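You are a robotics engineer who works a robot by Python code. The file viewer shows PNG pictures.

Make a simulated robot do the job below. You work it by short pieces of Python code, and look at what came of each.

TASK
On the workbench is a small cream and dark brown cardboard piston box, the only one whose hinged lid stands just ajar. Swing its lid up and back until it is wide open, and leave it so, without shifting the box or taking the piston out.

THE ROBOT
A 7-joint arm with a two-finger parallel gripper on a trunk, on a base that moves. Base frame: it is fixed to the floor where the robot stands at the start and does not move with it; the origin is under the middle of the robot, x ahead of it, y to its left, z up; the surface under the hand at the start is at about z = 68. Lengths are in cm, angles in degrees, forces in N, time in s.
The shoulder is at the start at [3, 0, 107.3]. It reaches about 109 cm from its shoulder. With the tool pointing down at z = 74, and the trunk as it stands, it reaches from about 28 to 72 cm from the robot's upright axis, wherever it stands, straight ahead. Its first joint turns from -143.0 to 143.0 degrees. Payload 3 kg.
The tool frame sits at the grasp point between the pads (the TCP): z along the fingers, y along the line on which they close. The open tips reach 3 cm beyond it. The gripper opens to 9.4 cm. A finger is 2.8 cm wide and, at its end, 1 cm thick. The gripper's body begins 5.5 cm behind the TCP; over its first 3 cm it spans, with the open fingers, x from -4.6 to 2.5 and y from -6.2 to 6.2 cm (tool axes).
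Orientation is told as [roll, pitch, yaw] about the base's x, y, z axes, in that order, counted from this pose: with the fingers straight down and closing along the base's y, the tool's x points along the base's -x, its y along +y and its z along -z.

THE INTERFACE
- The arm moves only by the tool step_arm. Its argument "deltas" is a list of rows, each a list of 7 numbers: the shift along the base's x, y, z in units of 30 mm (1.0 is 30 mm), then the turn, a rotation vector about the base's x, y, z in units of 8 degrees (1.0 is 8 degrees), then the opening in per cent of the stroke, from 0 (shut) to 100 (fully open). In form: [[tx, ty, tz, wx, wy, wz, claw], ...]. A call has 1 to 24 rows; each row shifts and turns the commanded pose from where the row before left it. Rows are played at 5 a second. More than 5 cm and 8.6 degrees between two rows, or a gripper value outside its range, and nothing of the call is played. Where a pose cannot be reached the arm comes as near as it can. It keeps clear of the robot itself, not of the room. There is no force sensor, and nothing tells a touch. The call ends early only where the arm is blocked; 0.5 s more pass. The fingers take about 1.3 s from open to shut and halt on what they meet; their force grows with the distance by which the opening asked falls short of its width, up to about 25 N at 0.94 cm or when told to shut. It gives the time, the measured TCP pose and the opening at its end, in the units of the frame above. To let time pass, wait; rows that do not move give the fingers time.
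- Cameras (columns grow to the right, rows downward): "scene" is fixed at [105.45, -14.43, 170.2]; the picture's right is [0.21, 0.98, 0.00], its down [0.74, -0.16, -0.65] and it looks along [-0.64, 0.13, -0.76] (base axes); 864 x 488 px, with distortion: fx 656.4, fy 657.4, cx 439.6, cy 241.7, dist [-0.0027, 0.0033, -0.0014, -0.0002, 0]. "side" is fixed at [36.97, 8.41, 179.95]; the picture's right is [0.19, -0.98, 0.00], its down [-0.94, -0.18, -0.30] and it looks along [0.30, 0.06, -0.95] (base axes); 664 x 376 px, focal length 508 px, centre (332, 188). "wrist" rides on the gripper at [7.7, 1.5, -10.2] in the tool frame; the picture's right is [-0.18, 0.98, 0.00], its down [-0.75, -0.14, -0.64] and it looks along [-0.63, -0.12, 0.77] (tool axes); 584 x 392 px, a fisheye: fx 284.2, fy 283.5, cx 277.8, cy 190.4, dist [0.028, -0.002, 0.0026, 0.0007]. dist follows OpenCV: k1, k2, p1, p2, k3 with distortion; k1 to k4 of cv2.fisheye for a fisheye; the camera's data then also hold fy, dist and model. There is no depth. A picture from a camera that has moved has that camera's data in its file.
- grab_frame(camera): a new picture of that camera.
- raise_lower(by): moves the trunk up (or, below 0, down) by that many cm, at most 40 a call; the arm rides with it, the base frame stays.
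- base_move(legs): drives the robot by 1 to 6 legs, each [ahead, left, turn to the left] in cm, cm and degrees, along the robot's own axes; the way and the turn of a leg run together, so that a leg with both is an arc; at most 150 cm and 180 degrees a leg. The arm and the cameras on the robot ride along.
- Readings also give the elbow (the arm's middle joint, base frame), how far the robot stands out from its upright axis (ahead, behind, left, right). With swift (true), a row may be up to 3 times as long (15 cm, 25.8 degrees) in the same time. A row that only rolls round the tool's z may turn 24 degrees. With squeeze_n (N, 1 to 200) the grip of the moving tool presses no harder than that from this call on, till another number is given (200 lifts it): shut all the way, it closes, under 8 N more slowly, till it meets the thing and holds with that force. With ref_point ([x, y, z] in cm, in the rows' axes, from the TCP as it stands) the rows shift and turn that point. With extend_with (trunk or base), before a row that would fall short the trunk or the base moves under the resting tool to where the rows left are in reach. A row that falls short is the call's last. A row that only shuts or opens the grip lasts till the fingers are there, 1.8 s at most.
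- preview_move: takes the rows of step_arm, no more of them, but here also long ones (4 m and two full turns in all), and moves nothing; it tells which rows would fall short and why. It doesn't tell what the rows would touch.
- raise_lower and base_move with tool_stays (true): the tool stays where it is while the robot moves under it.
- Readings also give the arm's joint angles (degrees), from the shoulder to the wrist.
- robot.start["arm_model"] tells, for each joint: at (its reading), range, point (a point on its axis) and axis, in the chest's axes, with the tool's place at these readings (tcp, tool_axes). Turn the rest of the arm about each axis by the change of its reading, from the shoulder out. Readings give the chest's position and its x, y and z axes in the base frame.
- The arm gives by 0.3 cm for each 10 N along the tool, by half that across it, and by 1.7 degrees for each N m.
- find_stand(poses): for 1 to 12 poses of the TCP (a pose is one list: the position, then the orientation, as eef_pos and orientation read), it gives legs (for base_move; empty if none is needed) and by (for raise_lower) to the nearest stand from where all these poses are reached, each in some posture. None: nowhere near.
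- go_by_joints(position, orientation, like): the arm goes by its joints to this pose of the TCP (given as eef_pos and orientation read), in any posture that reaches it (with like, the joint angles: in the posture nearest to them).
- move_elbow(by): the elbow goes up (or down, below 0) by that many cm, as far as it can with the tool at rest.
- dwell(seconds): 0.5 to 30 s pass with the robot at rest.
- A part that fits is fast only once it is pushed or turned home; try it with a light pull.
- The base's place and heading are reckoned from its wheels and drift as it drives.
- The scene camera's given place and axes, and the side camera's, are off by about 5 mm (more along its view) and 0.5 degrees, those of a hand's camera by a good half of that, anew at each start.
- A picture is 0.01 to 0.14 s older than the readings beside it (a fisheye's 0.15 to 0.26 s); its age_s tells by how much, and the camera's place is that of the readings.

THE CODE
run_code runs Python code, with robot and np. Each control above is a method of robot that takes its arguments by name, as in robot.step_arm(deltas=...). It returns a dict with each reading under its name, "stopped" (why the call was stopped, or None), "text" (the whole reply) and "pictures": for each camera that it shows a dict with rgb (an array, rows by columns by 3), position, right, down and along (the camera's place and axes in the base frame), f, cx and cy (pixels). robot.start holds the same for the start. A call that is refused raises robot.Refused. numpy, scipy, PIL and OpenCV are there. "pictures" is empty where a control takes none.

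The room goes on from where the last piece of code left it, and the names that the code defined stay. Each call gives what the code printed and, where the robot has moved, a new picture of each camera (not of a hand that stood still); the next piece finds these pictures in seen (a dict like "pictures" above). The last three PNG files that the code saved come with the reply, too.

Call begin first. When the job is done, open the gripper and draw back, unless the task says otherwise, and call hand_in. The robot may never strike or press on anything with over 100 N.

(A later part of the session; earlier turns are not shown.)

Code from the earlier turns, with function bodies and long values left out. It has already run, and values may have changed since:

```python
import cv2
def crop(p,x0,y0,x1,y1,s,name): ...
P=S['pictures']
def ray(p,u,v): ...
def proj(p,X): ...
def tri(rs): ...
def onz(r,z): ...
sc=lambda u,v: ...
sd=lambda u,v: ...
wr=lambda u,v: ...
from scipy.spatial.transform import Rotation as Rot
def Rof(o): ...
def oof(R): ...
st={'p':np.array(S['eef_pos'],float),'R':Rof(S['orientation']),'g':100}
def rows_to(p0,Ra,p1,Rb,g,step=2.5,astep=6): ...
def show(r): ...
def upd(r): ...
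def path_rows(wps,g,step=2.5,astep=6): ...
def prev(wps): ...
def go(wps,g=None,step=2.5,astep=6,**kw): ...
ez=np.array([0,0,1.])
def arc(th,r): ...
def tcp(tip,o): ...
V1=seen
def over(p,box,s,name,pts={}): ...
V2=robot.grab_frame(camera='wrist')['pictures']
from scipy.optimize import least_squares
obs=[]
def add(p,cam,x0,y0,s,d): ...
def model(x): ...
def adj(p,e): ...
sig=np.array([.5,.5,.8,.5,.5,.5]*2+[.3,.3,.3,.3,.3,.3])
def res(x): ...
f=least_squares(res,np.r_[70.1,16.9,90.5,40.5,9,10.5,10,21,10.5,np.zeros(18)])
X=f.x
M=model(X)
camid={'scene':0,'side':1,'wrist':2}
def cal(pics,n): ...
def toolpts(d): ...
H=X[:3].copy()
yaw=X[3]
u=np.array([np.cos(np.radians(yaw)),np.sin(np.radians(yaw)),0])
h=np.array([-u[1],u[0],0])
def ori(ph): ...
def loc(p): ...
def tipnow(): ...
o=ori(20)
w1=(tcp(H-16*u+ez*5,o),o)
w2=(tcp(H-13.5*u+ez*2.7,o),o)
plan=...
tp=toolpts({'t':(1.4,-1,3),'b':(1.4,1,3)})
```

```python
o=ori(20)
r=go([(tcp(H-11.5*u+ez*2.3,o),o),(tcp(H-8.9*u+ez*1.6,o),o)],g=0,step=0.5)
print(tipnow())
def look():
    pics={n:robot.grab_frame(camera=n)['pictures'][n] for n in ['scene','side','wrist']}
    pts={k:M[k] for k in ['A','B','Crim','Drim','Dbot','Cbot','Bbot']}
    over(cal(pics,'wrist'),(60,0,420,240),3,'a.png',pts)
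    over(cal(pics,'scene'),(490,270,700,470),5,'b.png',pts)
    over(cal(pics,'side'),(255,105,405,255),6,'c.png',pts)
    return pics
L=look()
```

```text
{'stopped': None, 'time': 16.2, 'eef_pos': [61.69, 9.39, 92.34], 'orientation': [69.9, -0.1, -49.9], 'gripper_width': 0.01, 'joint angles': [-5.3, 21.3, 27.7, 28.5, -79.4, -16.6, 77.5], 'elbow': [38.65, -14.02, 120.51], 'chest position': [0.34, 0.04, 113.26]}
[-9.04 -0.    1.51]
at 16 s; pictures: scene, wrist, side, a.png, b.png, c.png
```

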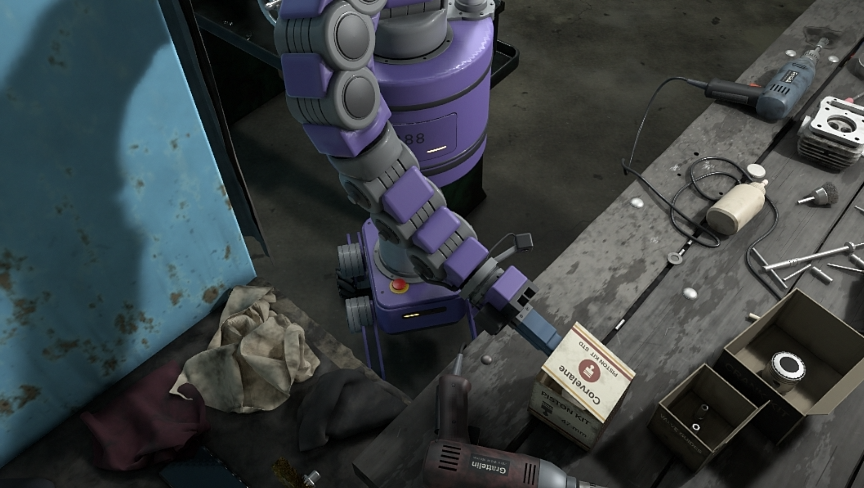

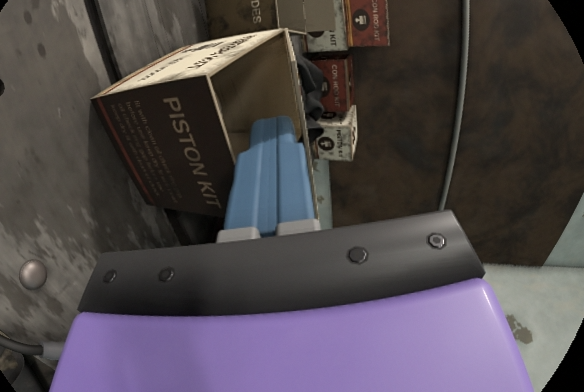

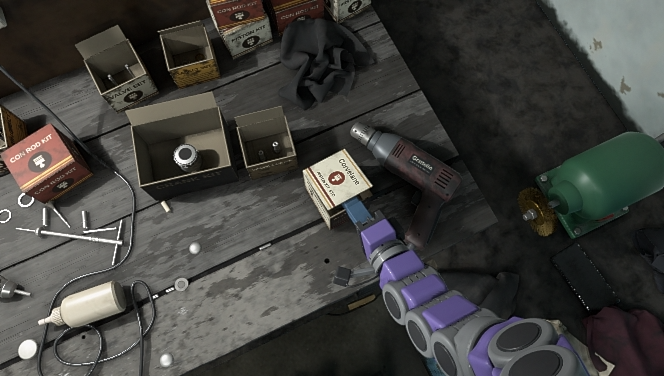

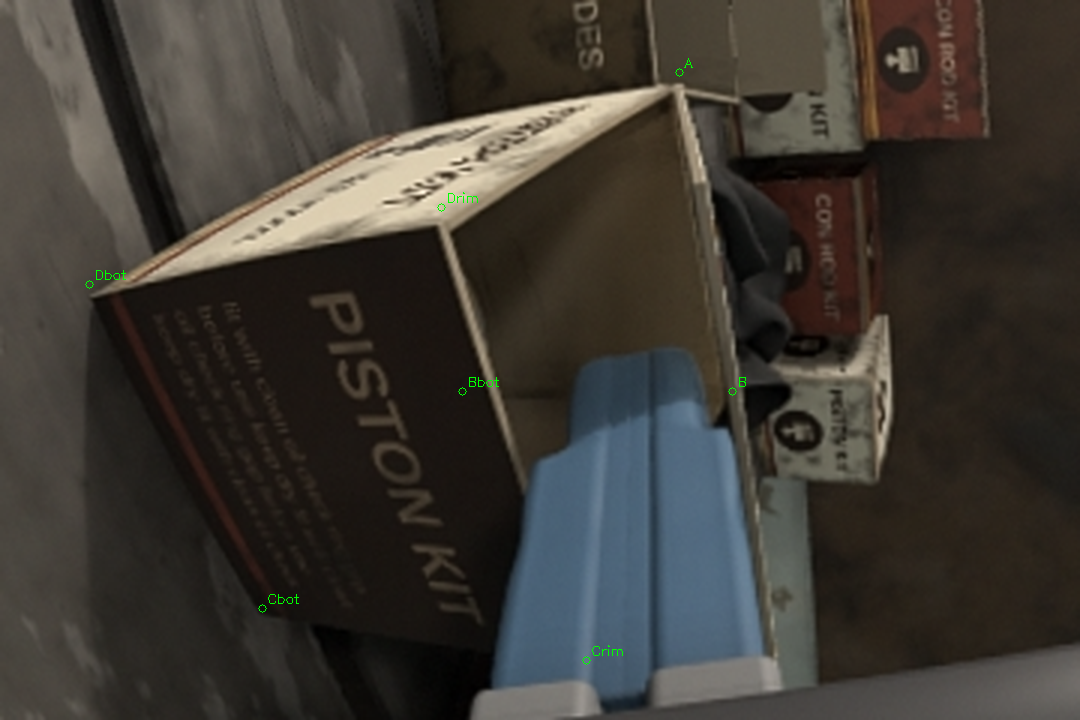

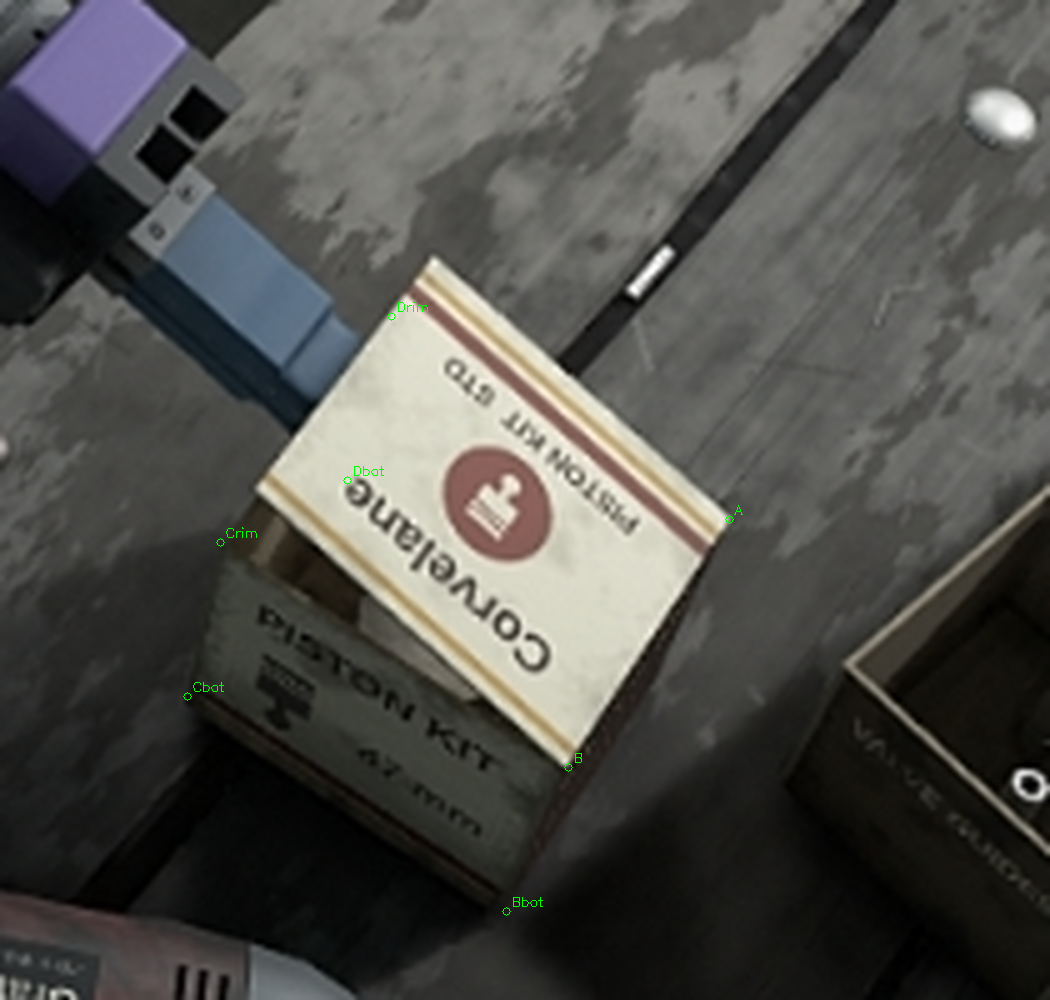

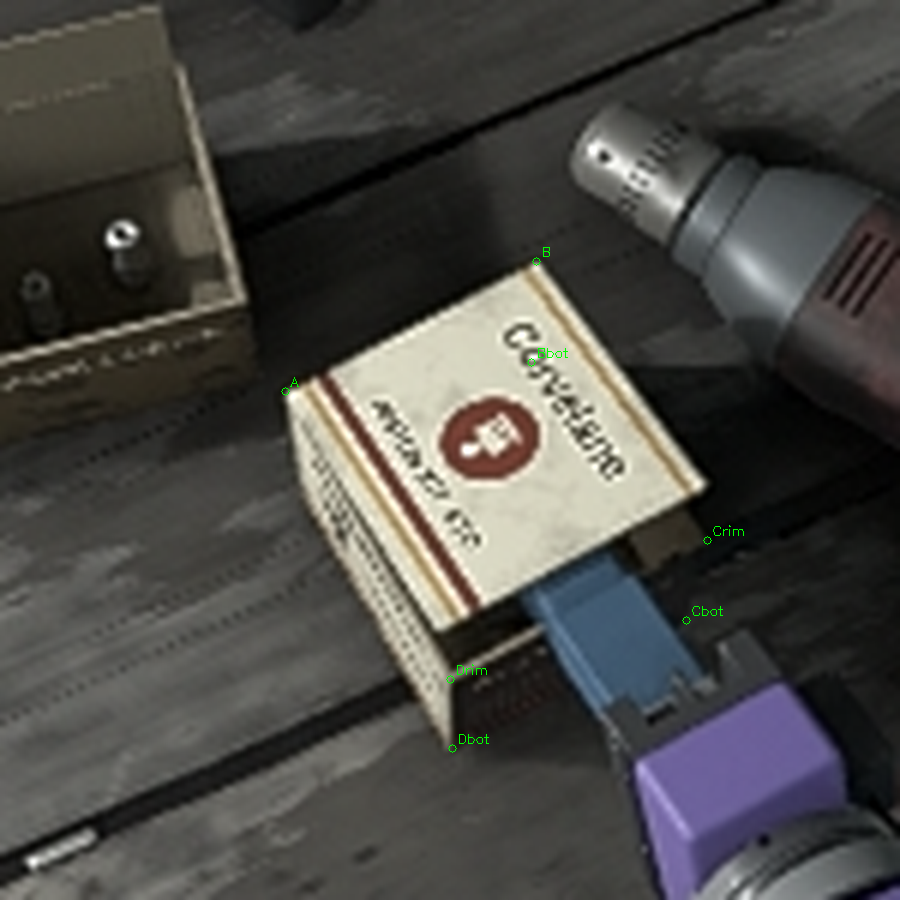

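```python
def cpose(th,r,ph):
    o=ori(ph); return (arc(th,r)-Rof(o)@np.array([0,.85,2.9]),o)
def phof(th): return float(np.interp(th,[0,45,90,130],[20,20,28,38]))
def swing(a,b,rad=9.0,d=3):
    n=int(np.ceil(abs(b-a)/d))
    r=go([cpose(t,rad,phof(t)) for t in np.linspace(a,b,n+1)[1:]],g=0,step=1.0)
    c=loc(st['p']+st['R']@np.array([0,.85,2.9])); print('contact',c,np.hypot(c[0],c[2]),np.degrees(np.arctan2(c[2],-c[0])))
def lid(th): 
    x=X.copy();x[7]=th; return model(x)
def look(th=None):
    pics={n:robot.grab_frame(camera=n)['pictures'][n] for n in ['scene','side','wrist']}
    pts={k:M[k] for k in ['A','B','Crim','Drim','Dbot','Cbot','Bbot']}
    if th is not None: pts.update({k:lid(th)[k] for k in 'CD'})
    over(cal(pics,'wrist'),(40,0,420,260),3,'a.png',pts)
    over(cal(pics,'scene'),(490,270,700,470),5,'b.png',pts)
    over(cal(pics,'side'),(255,105,405,255),6,'c.png',pts)
    return pics
swing(16,50)
L=look(51)
```

```text
{'stopped': None, 'time': 19.7, 'eef_pos': [63.88, 11.43, 96.88], 'orientation': [69.2, 0.0, -49.9], 'gripper_width': 0.01, 'joint angles': [-8.2, 18.9, 27.2, 28.3, -75.8, -14.6, 81.1], 'elbow': [39.28, -12.3, 124.74], 'chest position': [0.3, -0.11, 113.32]}
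contact [-5.85  0.15  6.84] 9.00730997500343 49.456902965588114
at 20 s; pictures: scene, wrist, side, a.png, b.png, c.png
```

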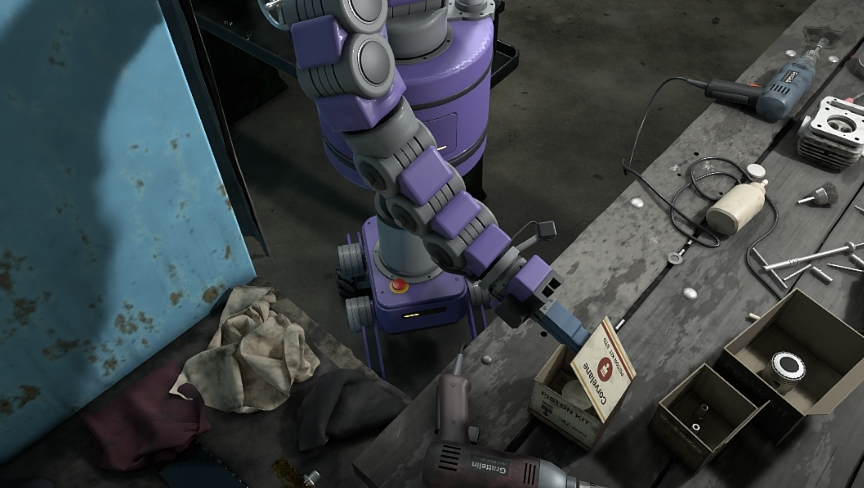

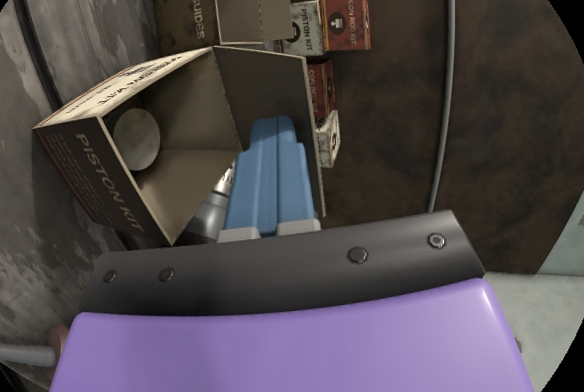

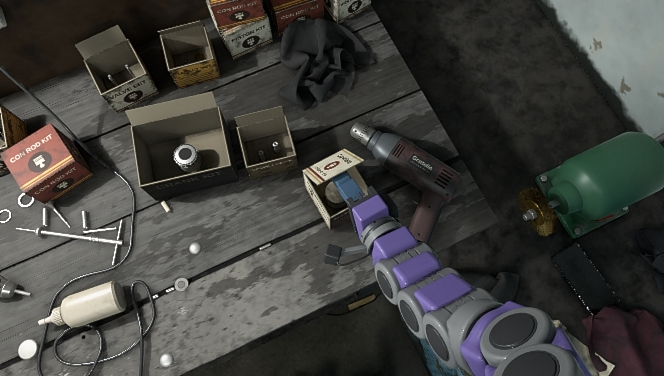

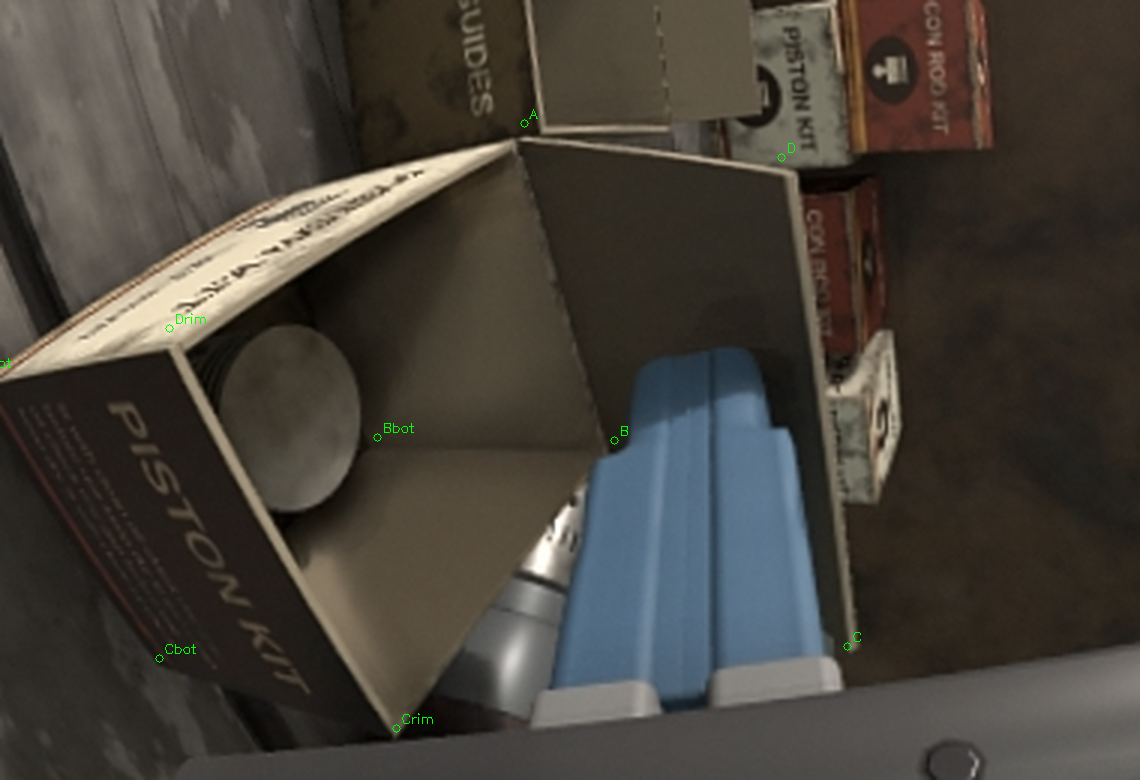

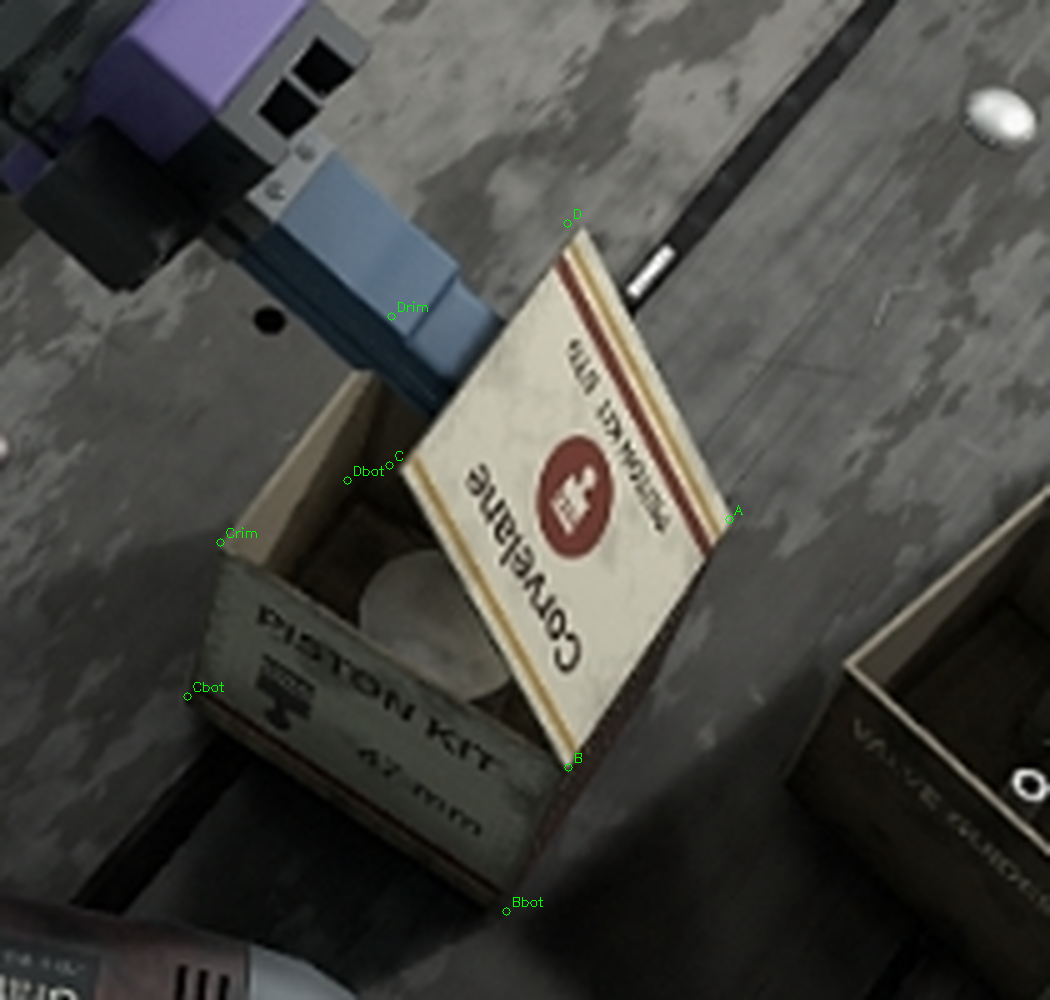

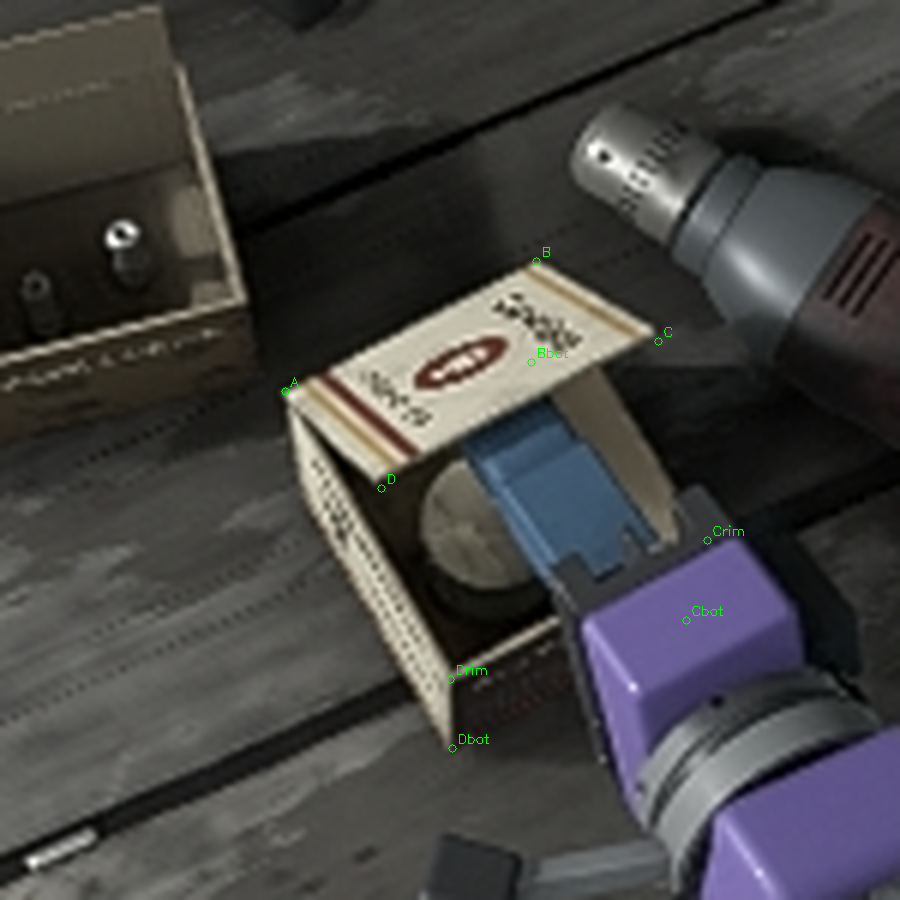

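```python
swing(50,90)
L=look(93)
```

```text
{'stopped': None, 'time': 22.9, 'eef_pos': [68.78, 15.07, 99.44], 'orientation': [62.1, 0.1, -49.9], 'gripper_width': 0.01, 'joint angles': [-15.8, 17.7, 22.6, 25.4, -71.8, -11.0, 97.1], 'elbow': [42.35, -5.55, 129.23], 'chest position': [0.32, -0.07, 113.32]}
contact [ 0.19 -0.23  9.03] 9.036123593498791 91.17491831415441
at 23 s; pictures: scene, wrist, side, a.png, b.png, c.png
```

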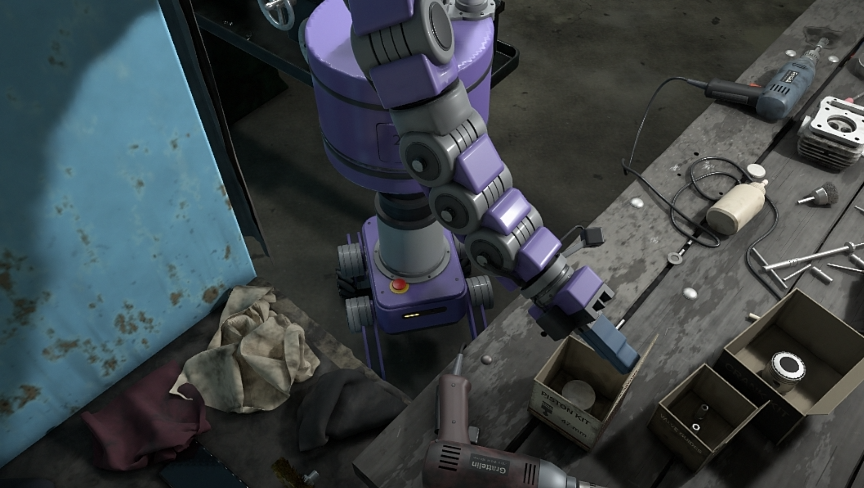

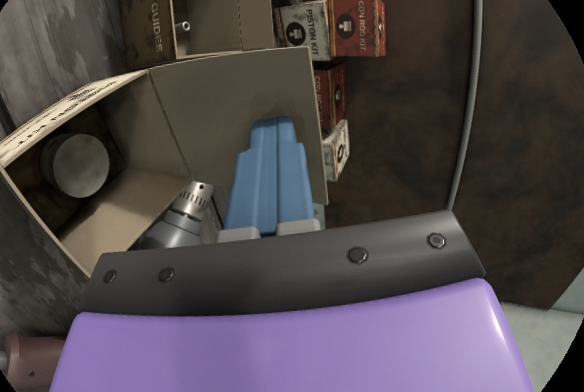

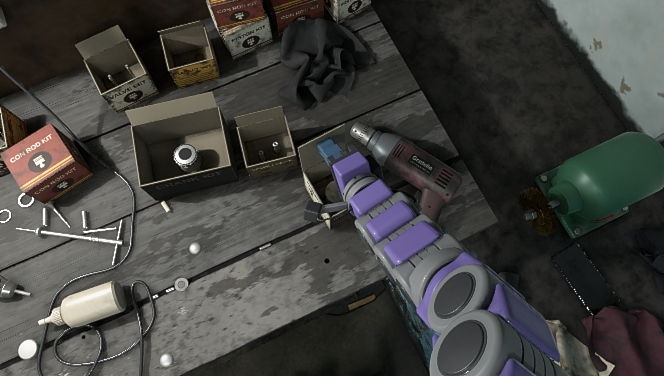

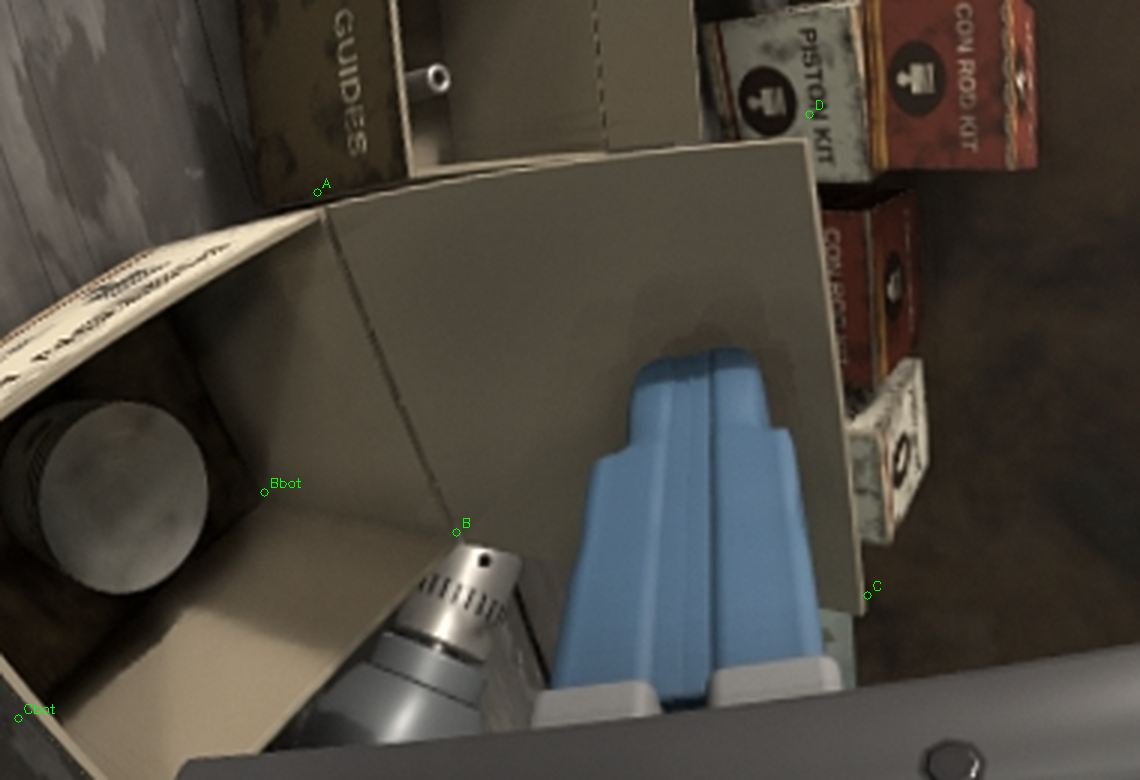

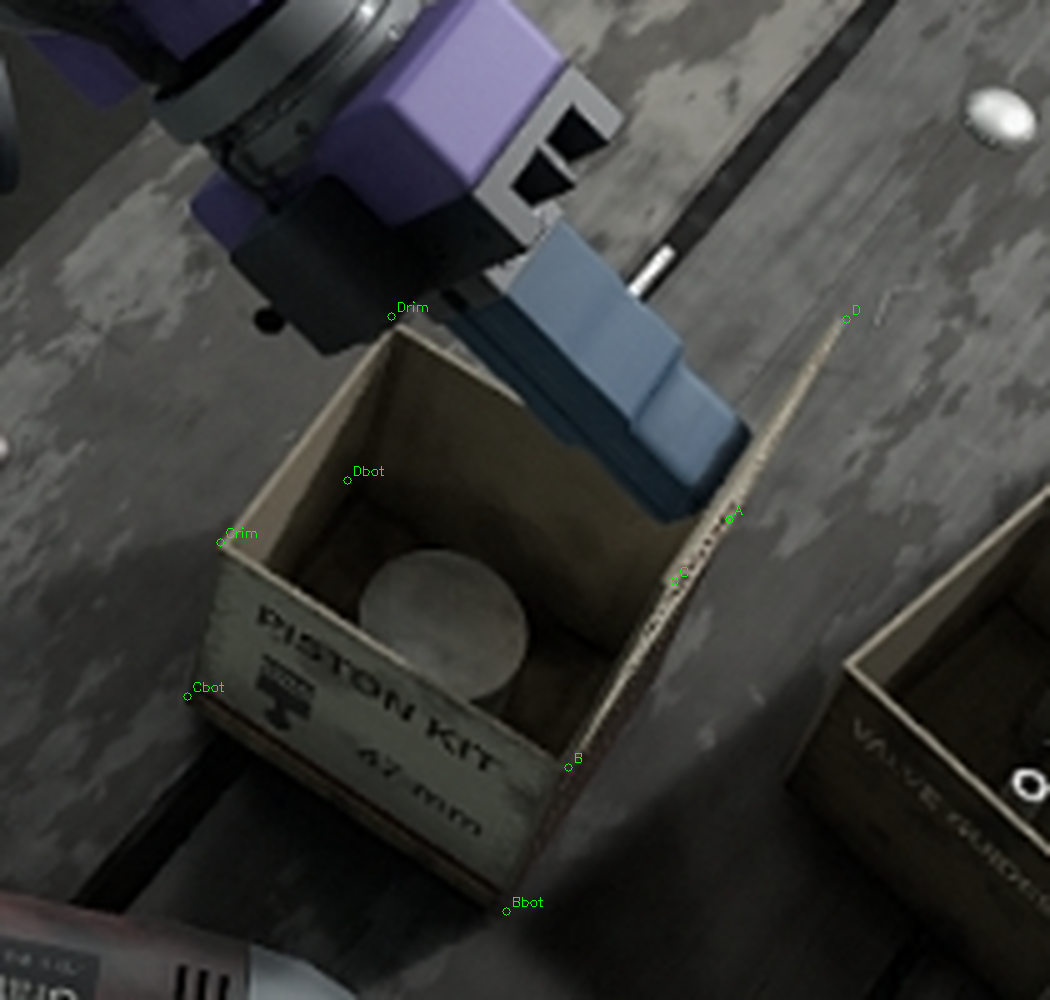

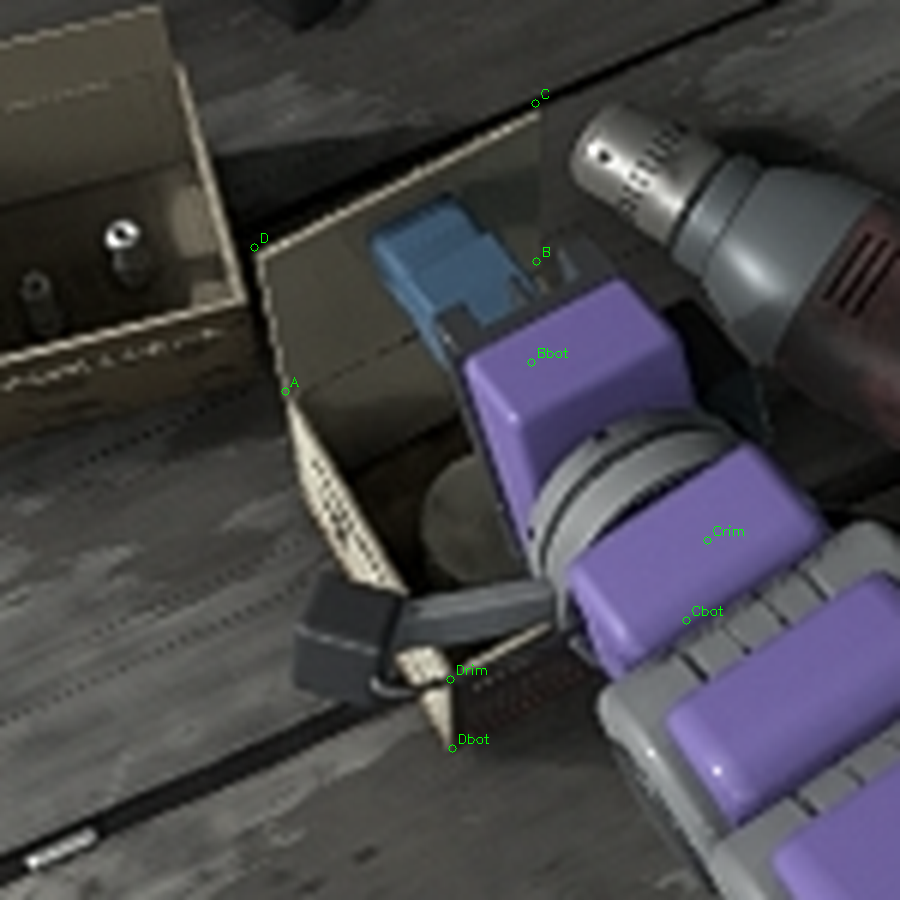

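```python
def gray(p): return cv2.GaussianBlur(cv2.cvtColor(p['rgb'],cv2.COLOR_RGB2GRAY).astype(np.float32),(0,0),0.7)
ref=gray(L['scene'])
def shift(p,box=(528,372,566,420),ref_=None):
    x0,y0,x1,y1=box; g=gray(p); t=(ref if ref_ is None else ref_)[y0:y1,x0:x1]
    m=cv2.matchTemplate(g[y0-8:y1+8,x0-8:x1+8],t,cv2.TM_CCOEFF_NORMED)
    j,i=np.unravel_index(m.argmax(),m.shape); i=min(max(i,1),15); j=min(max(j,1),15)
    sub=lambda a,b,c:(a-c)/(2*(a-2*b+c))
    return np.array([i-8+sub(*m[j,i-1:i+2]),j-8+sub(*m[j-1:j+2,i])]),float(m.max())
print(shift(seen['scene']),shift(P['scene']))
cur=90
def creep(to,d=4):
    global cur
    while cur<to:
        swing(cur,cur+d,d=1.5); cur+=d
        s,q=shift(robot.grab_frame(camera='scene')['pictures']['scene']); print(cur,s,q)
        if np.linalg.norm(s)>0.5: print('box moves'); break
creep(114)
L2=look(cur+2)
```

```text
(array([ 0.  , -0.01]), 0.9997813701629639) (array([-5.8 , 13.45]), 0.17206592857837677)
{'stopped': None, 'time': 23.9, 'eef_pos': [68.81, 15.49, 99.41], 'orientation': [60.8, -0.1, -49.8], 'gripper_width': 0.01, 'joint angles': [-16.6, 17.6, 22.2, 25.2, -71.1, -10.4, 97.9], 'elbow': [42.19, -4.7, 129.76], 'chest position': [0.32, -0.06, 113.32]}
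contact [0.46 0.07 8.94] 8.94927460131292 92.97538435218209
94 [-0.01 -0.01] 0.999700129032135
{'stopped': None, 'time': 24.8, 'eef_pos': [69.41, 15.89, 99.47], 'orientation': [60.0, 0.1, -49.8], 'gripper_width': 0.01, 'joint angles': [-16.9, 17.8, 20.9, 24.8, -71.5, -10.2, 101.4], 'elbow': [42.67, -3.73, 130.09], 'chest position': [0.39, 0.05, 113.26]}
contact [ 1.17 -0.    8.96] 9.032418644701922 97.45143100571501
98 [-0.01 -0.02] 0.9995135068893433
{'stopped': None, 'time': 25.7, 'eef_pos': [70.17, 16.52, 99.27], 'orientation': [59.6, -0.1, -49.7], 'gripper_width': 0.01, 'joint angles': [-17.7, 18.0, 20.2, 24.3, -71.1, -10.1, 103.0], 'elbow': [43.17, -3.26, 129.91], 'chest position': [0.39, 0.06, 113.26]}
contact [ 2.15 -0.01  8.74] 8.997169558533244 103.84801086968096
102 [-0.   -0.02] 0.9996333718299866
{'stopped': None, 'time': 26.8, 'eef_pos': [70.28, 16.6, 99.3], 'orientation': [57.6, 0.2, -50.3], 'gripper_width': 0.01, 'joint angles': [-17.6, 18.0, 18.9, 24.0, -71.4, -9.4, 106.6], 'elbow': [43.49, -2.13, 130.74], 'chest position': [0.39, 0.06, 113.26]}
contact [ 2.26 -0.05  8.66] 8.95413310230991 104.63022946997921
106 [-0.01 -0.02] 0.9995967745780945
{'stopped': None, 'time': 27.9, 'eef_pos': [70.89, 17.05, 99.11], 'orientation': [57.1, -0.1, -49.6], 'gripper_width': 0.01, 'joint angles': [-17.5, 18.3, 17.5, 23.6, -72.0, -9.4, 109.6], 'elbow': [43.8, -1.34, 130.67], 'chest position': [0.39, 0.06, 113.26]}
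contact [ 3.01 -0.07  8.45] 8.968903404620479 109.6139248904643
110 [-0.01 -0.02] 0.9995743036270142
{'stopped': None, 'time': 28.9, 'eef_pos': [71.35, 17.62, 98.89], 'orientation': [56.3, -0.1, -49.6], 'gripper_width': 0.01, 'joint angles': [-17.5, 18.6, 16.2, 23.2, -72.4, -9.3, 112.6], 'elbow': [44.44, -0.31, 130.88], 'chest position': [0.39, 0.07, 113.26]}
contact [3.72 0.07 8.19] 8.992520593331006 114.41864774330828
114 [ 0.   -0.02] 0.9995707869529724
at 29 s; pictures: scene, wrist, side, a.png, b.png, c.png
```

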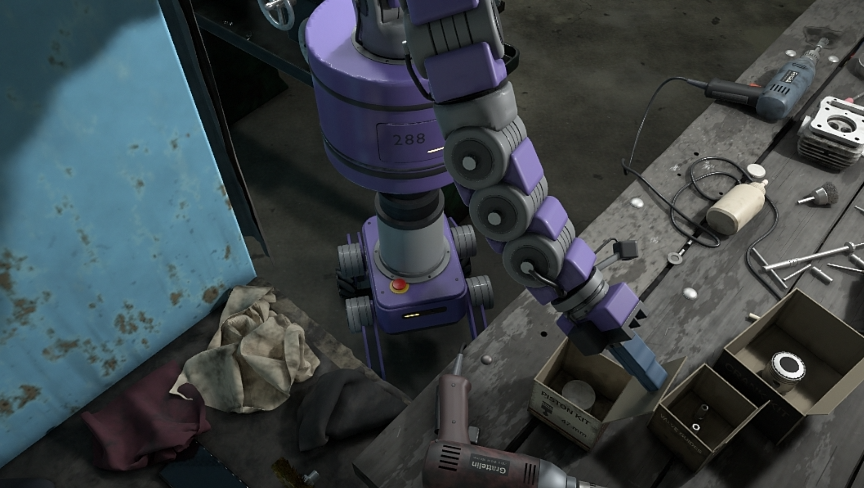

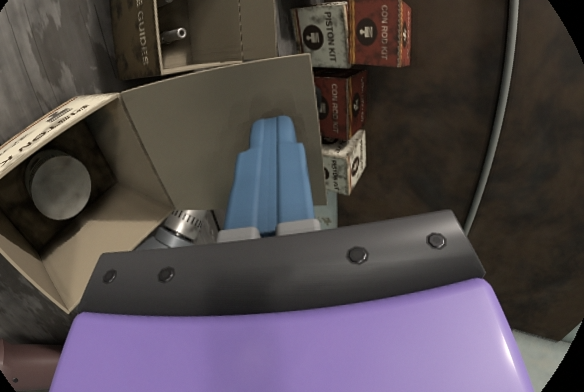

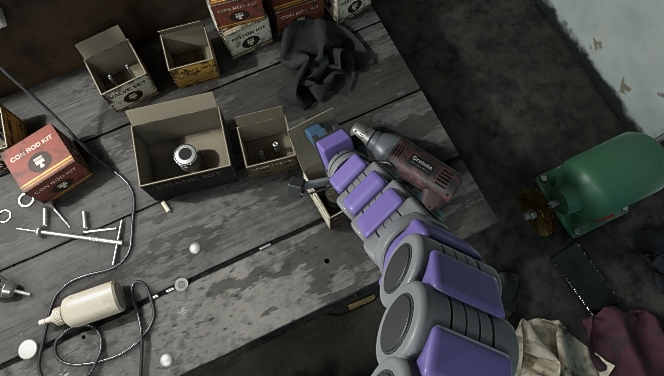

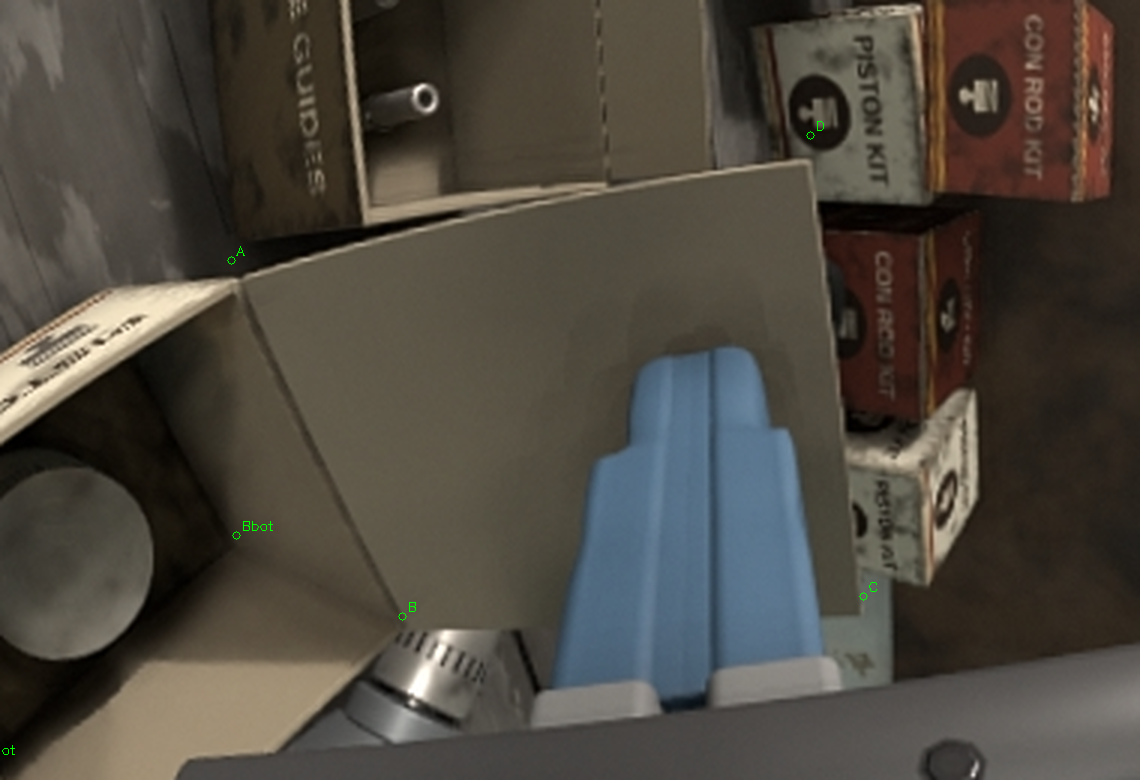

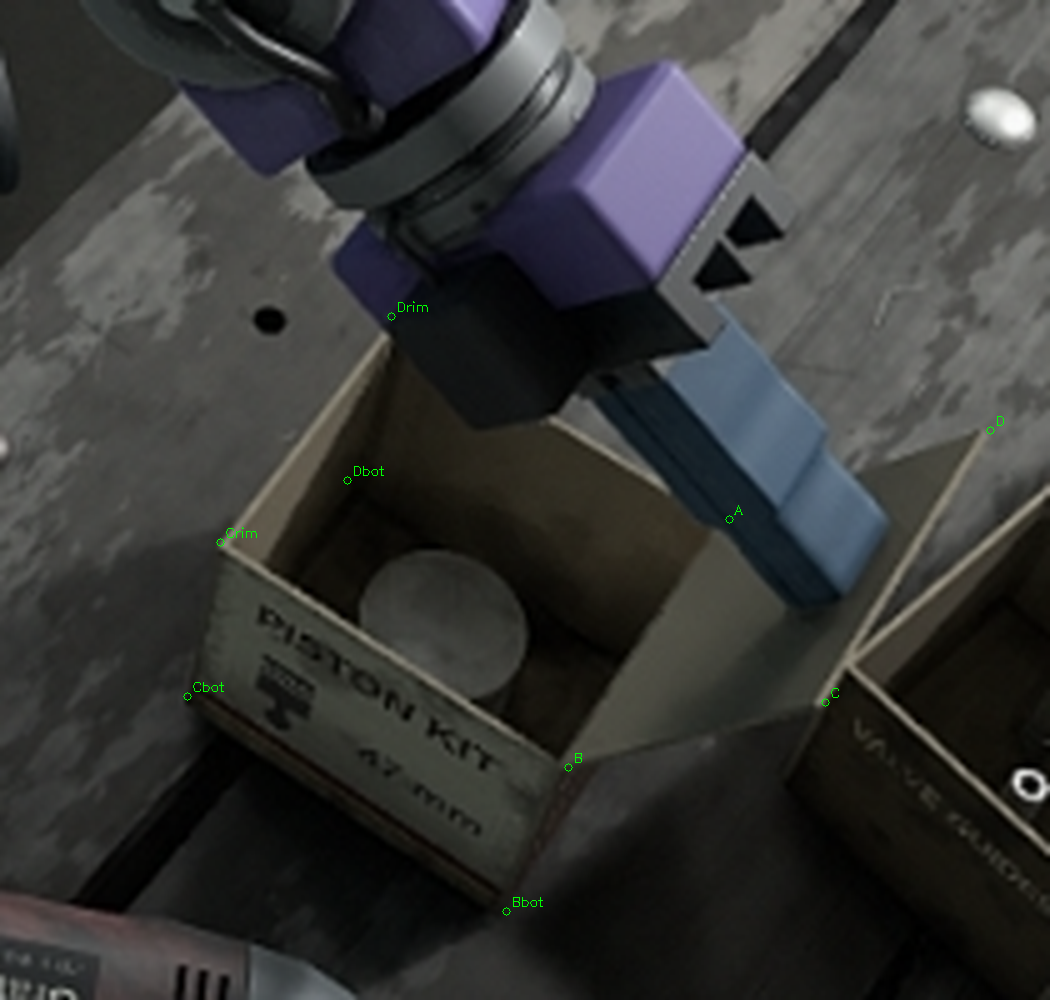

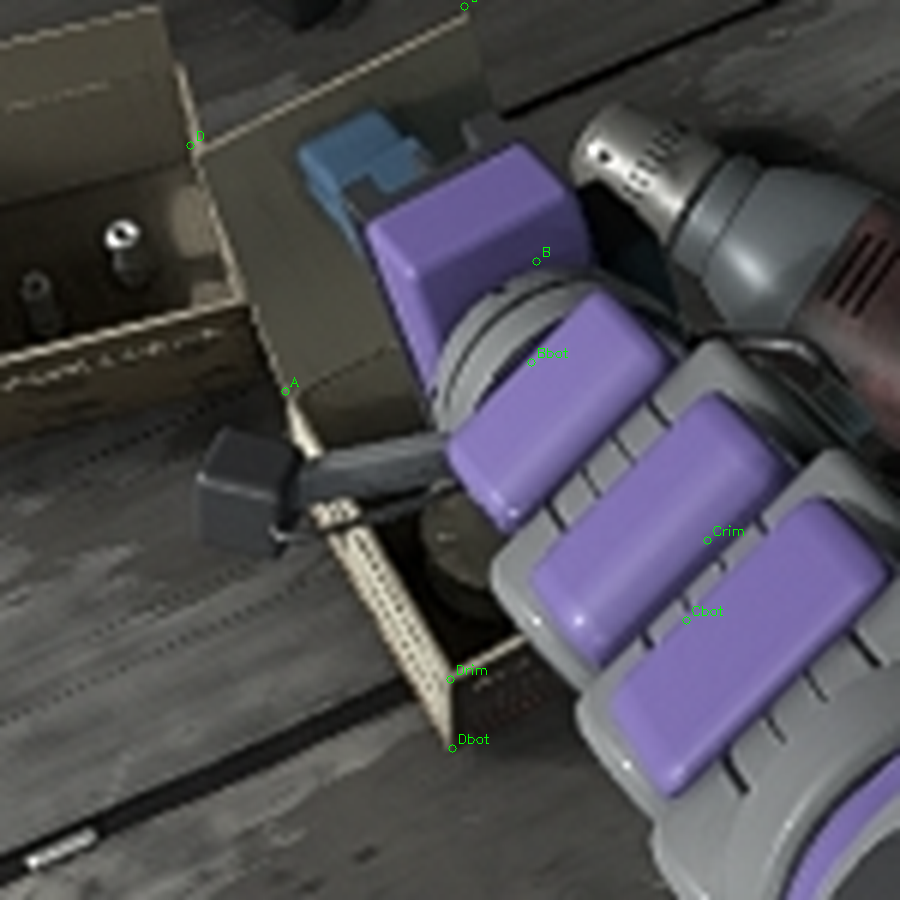

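```python
prev([cpose(t,9,phof(t)) for t in (120,130,140,150)])
creep(129,d=3)
L2=look(cur+1)
```

```text
4 every row is in reach
{'stopped': None, 'time': 29.8, 'eef_pos': [71.71, 17.94, 98.75], 'orientation': [55.0, 0.0, -49.9], 'gripper_width': 0.01, 'joint angles': [-17.1, 18.7, 14.8, 22.8, -72.9, -8.9, 116.3], 'elbow': [44.46, 0.47, 130.9], 'chest position': [0.39, 0.07, 113.26]}
contact [4.18 0.07 7.98] 9.010072134553836 117.6251357274881
117 [-0.   -0.02] 0.9993820786476135
{'stopped': None, 'time': 30.6, 'eef_pos': [72.04, 18.09, 98.61], 'orientation': [54.5, -0.2, -50.0], 'gripper_width': 0.01, 'joint angles': [-17.0, 18.9, 14.2, 22.6, -73.2, -8.8, 117.6], 'elbow': [44.95, 0.88, 131.05], 'chest position': [0.4, 0.08, 113.26]}
contact [ 4.52 -0.03  7.82] 9.029684362820005 120.02476054797428
120 [-0.01 -0.02] 0.9994298219680786
{'stopped': None, 'time': 31.4, 'eef_pos': [72.31, 18.42, 98.34], 'orientation': [53.7, 0.7, -49.8], 'gripper_width': 0.01, 'joint angles': [-15.8, 19.2, 12.4, 22.3, -74.5, -8.9, 122.2], 'elbow': [44.92, 1.57, 131.02], 'chest position': [0.4, 0.08, 113.26]}
contact [4.92 0.07 7.51] 8.97847418672046 123.25322715057318
123 [ 0.   -0.01] 0.999618411064148
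{'stopped': None, 'time': 32.4, 'eef_pos': [72.57, 18.52, 98.14], 'orientation': [53.0, -0.4, -49.9], 'gripper_width': 0.01, 'joint angles': [-16.2, 19.3, 11.9, 22.0, -74.3, -8.5, 122.5], 'elbow': [45.2, 2.01, 130.82], 'chest position': [0.39, 0.08, 113.26]}
contact [ 5.17 -0.05  7.27] 8.925932891508488 125.42387090934226
126 [ 0.   -0.02] 0.9994134306907654
{'stopped': None, 'time': 34.0, 'eef_pos': [73.07, 18.71, 98.09], 'orientation': [52.3, 0.0, -49.8], 'gripper_width': 0.01, 'joint angles': [-15.1, 19.6, 10.2, 21.7, -75.5, -8.5, 126.5], 'elbow': [45.87, 2.33, 130.8], 'chest position': [0.39, 0.08, 113.26]}
contact [ 5.67 -0.21  7.19] 9.152979757915645 128.2384700697375
129 [ 0.01 -0.01] 0.9994696974754333
at 34 s; pictures: scene, wrist, side, a.png, b.png, c.png
```

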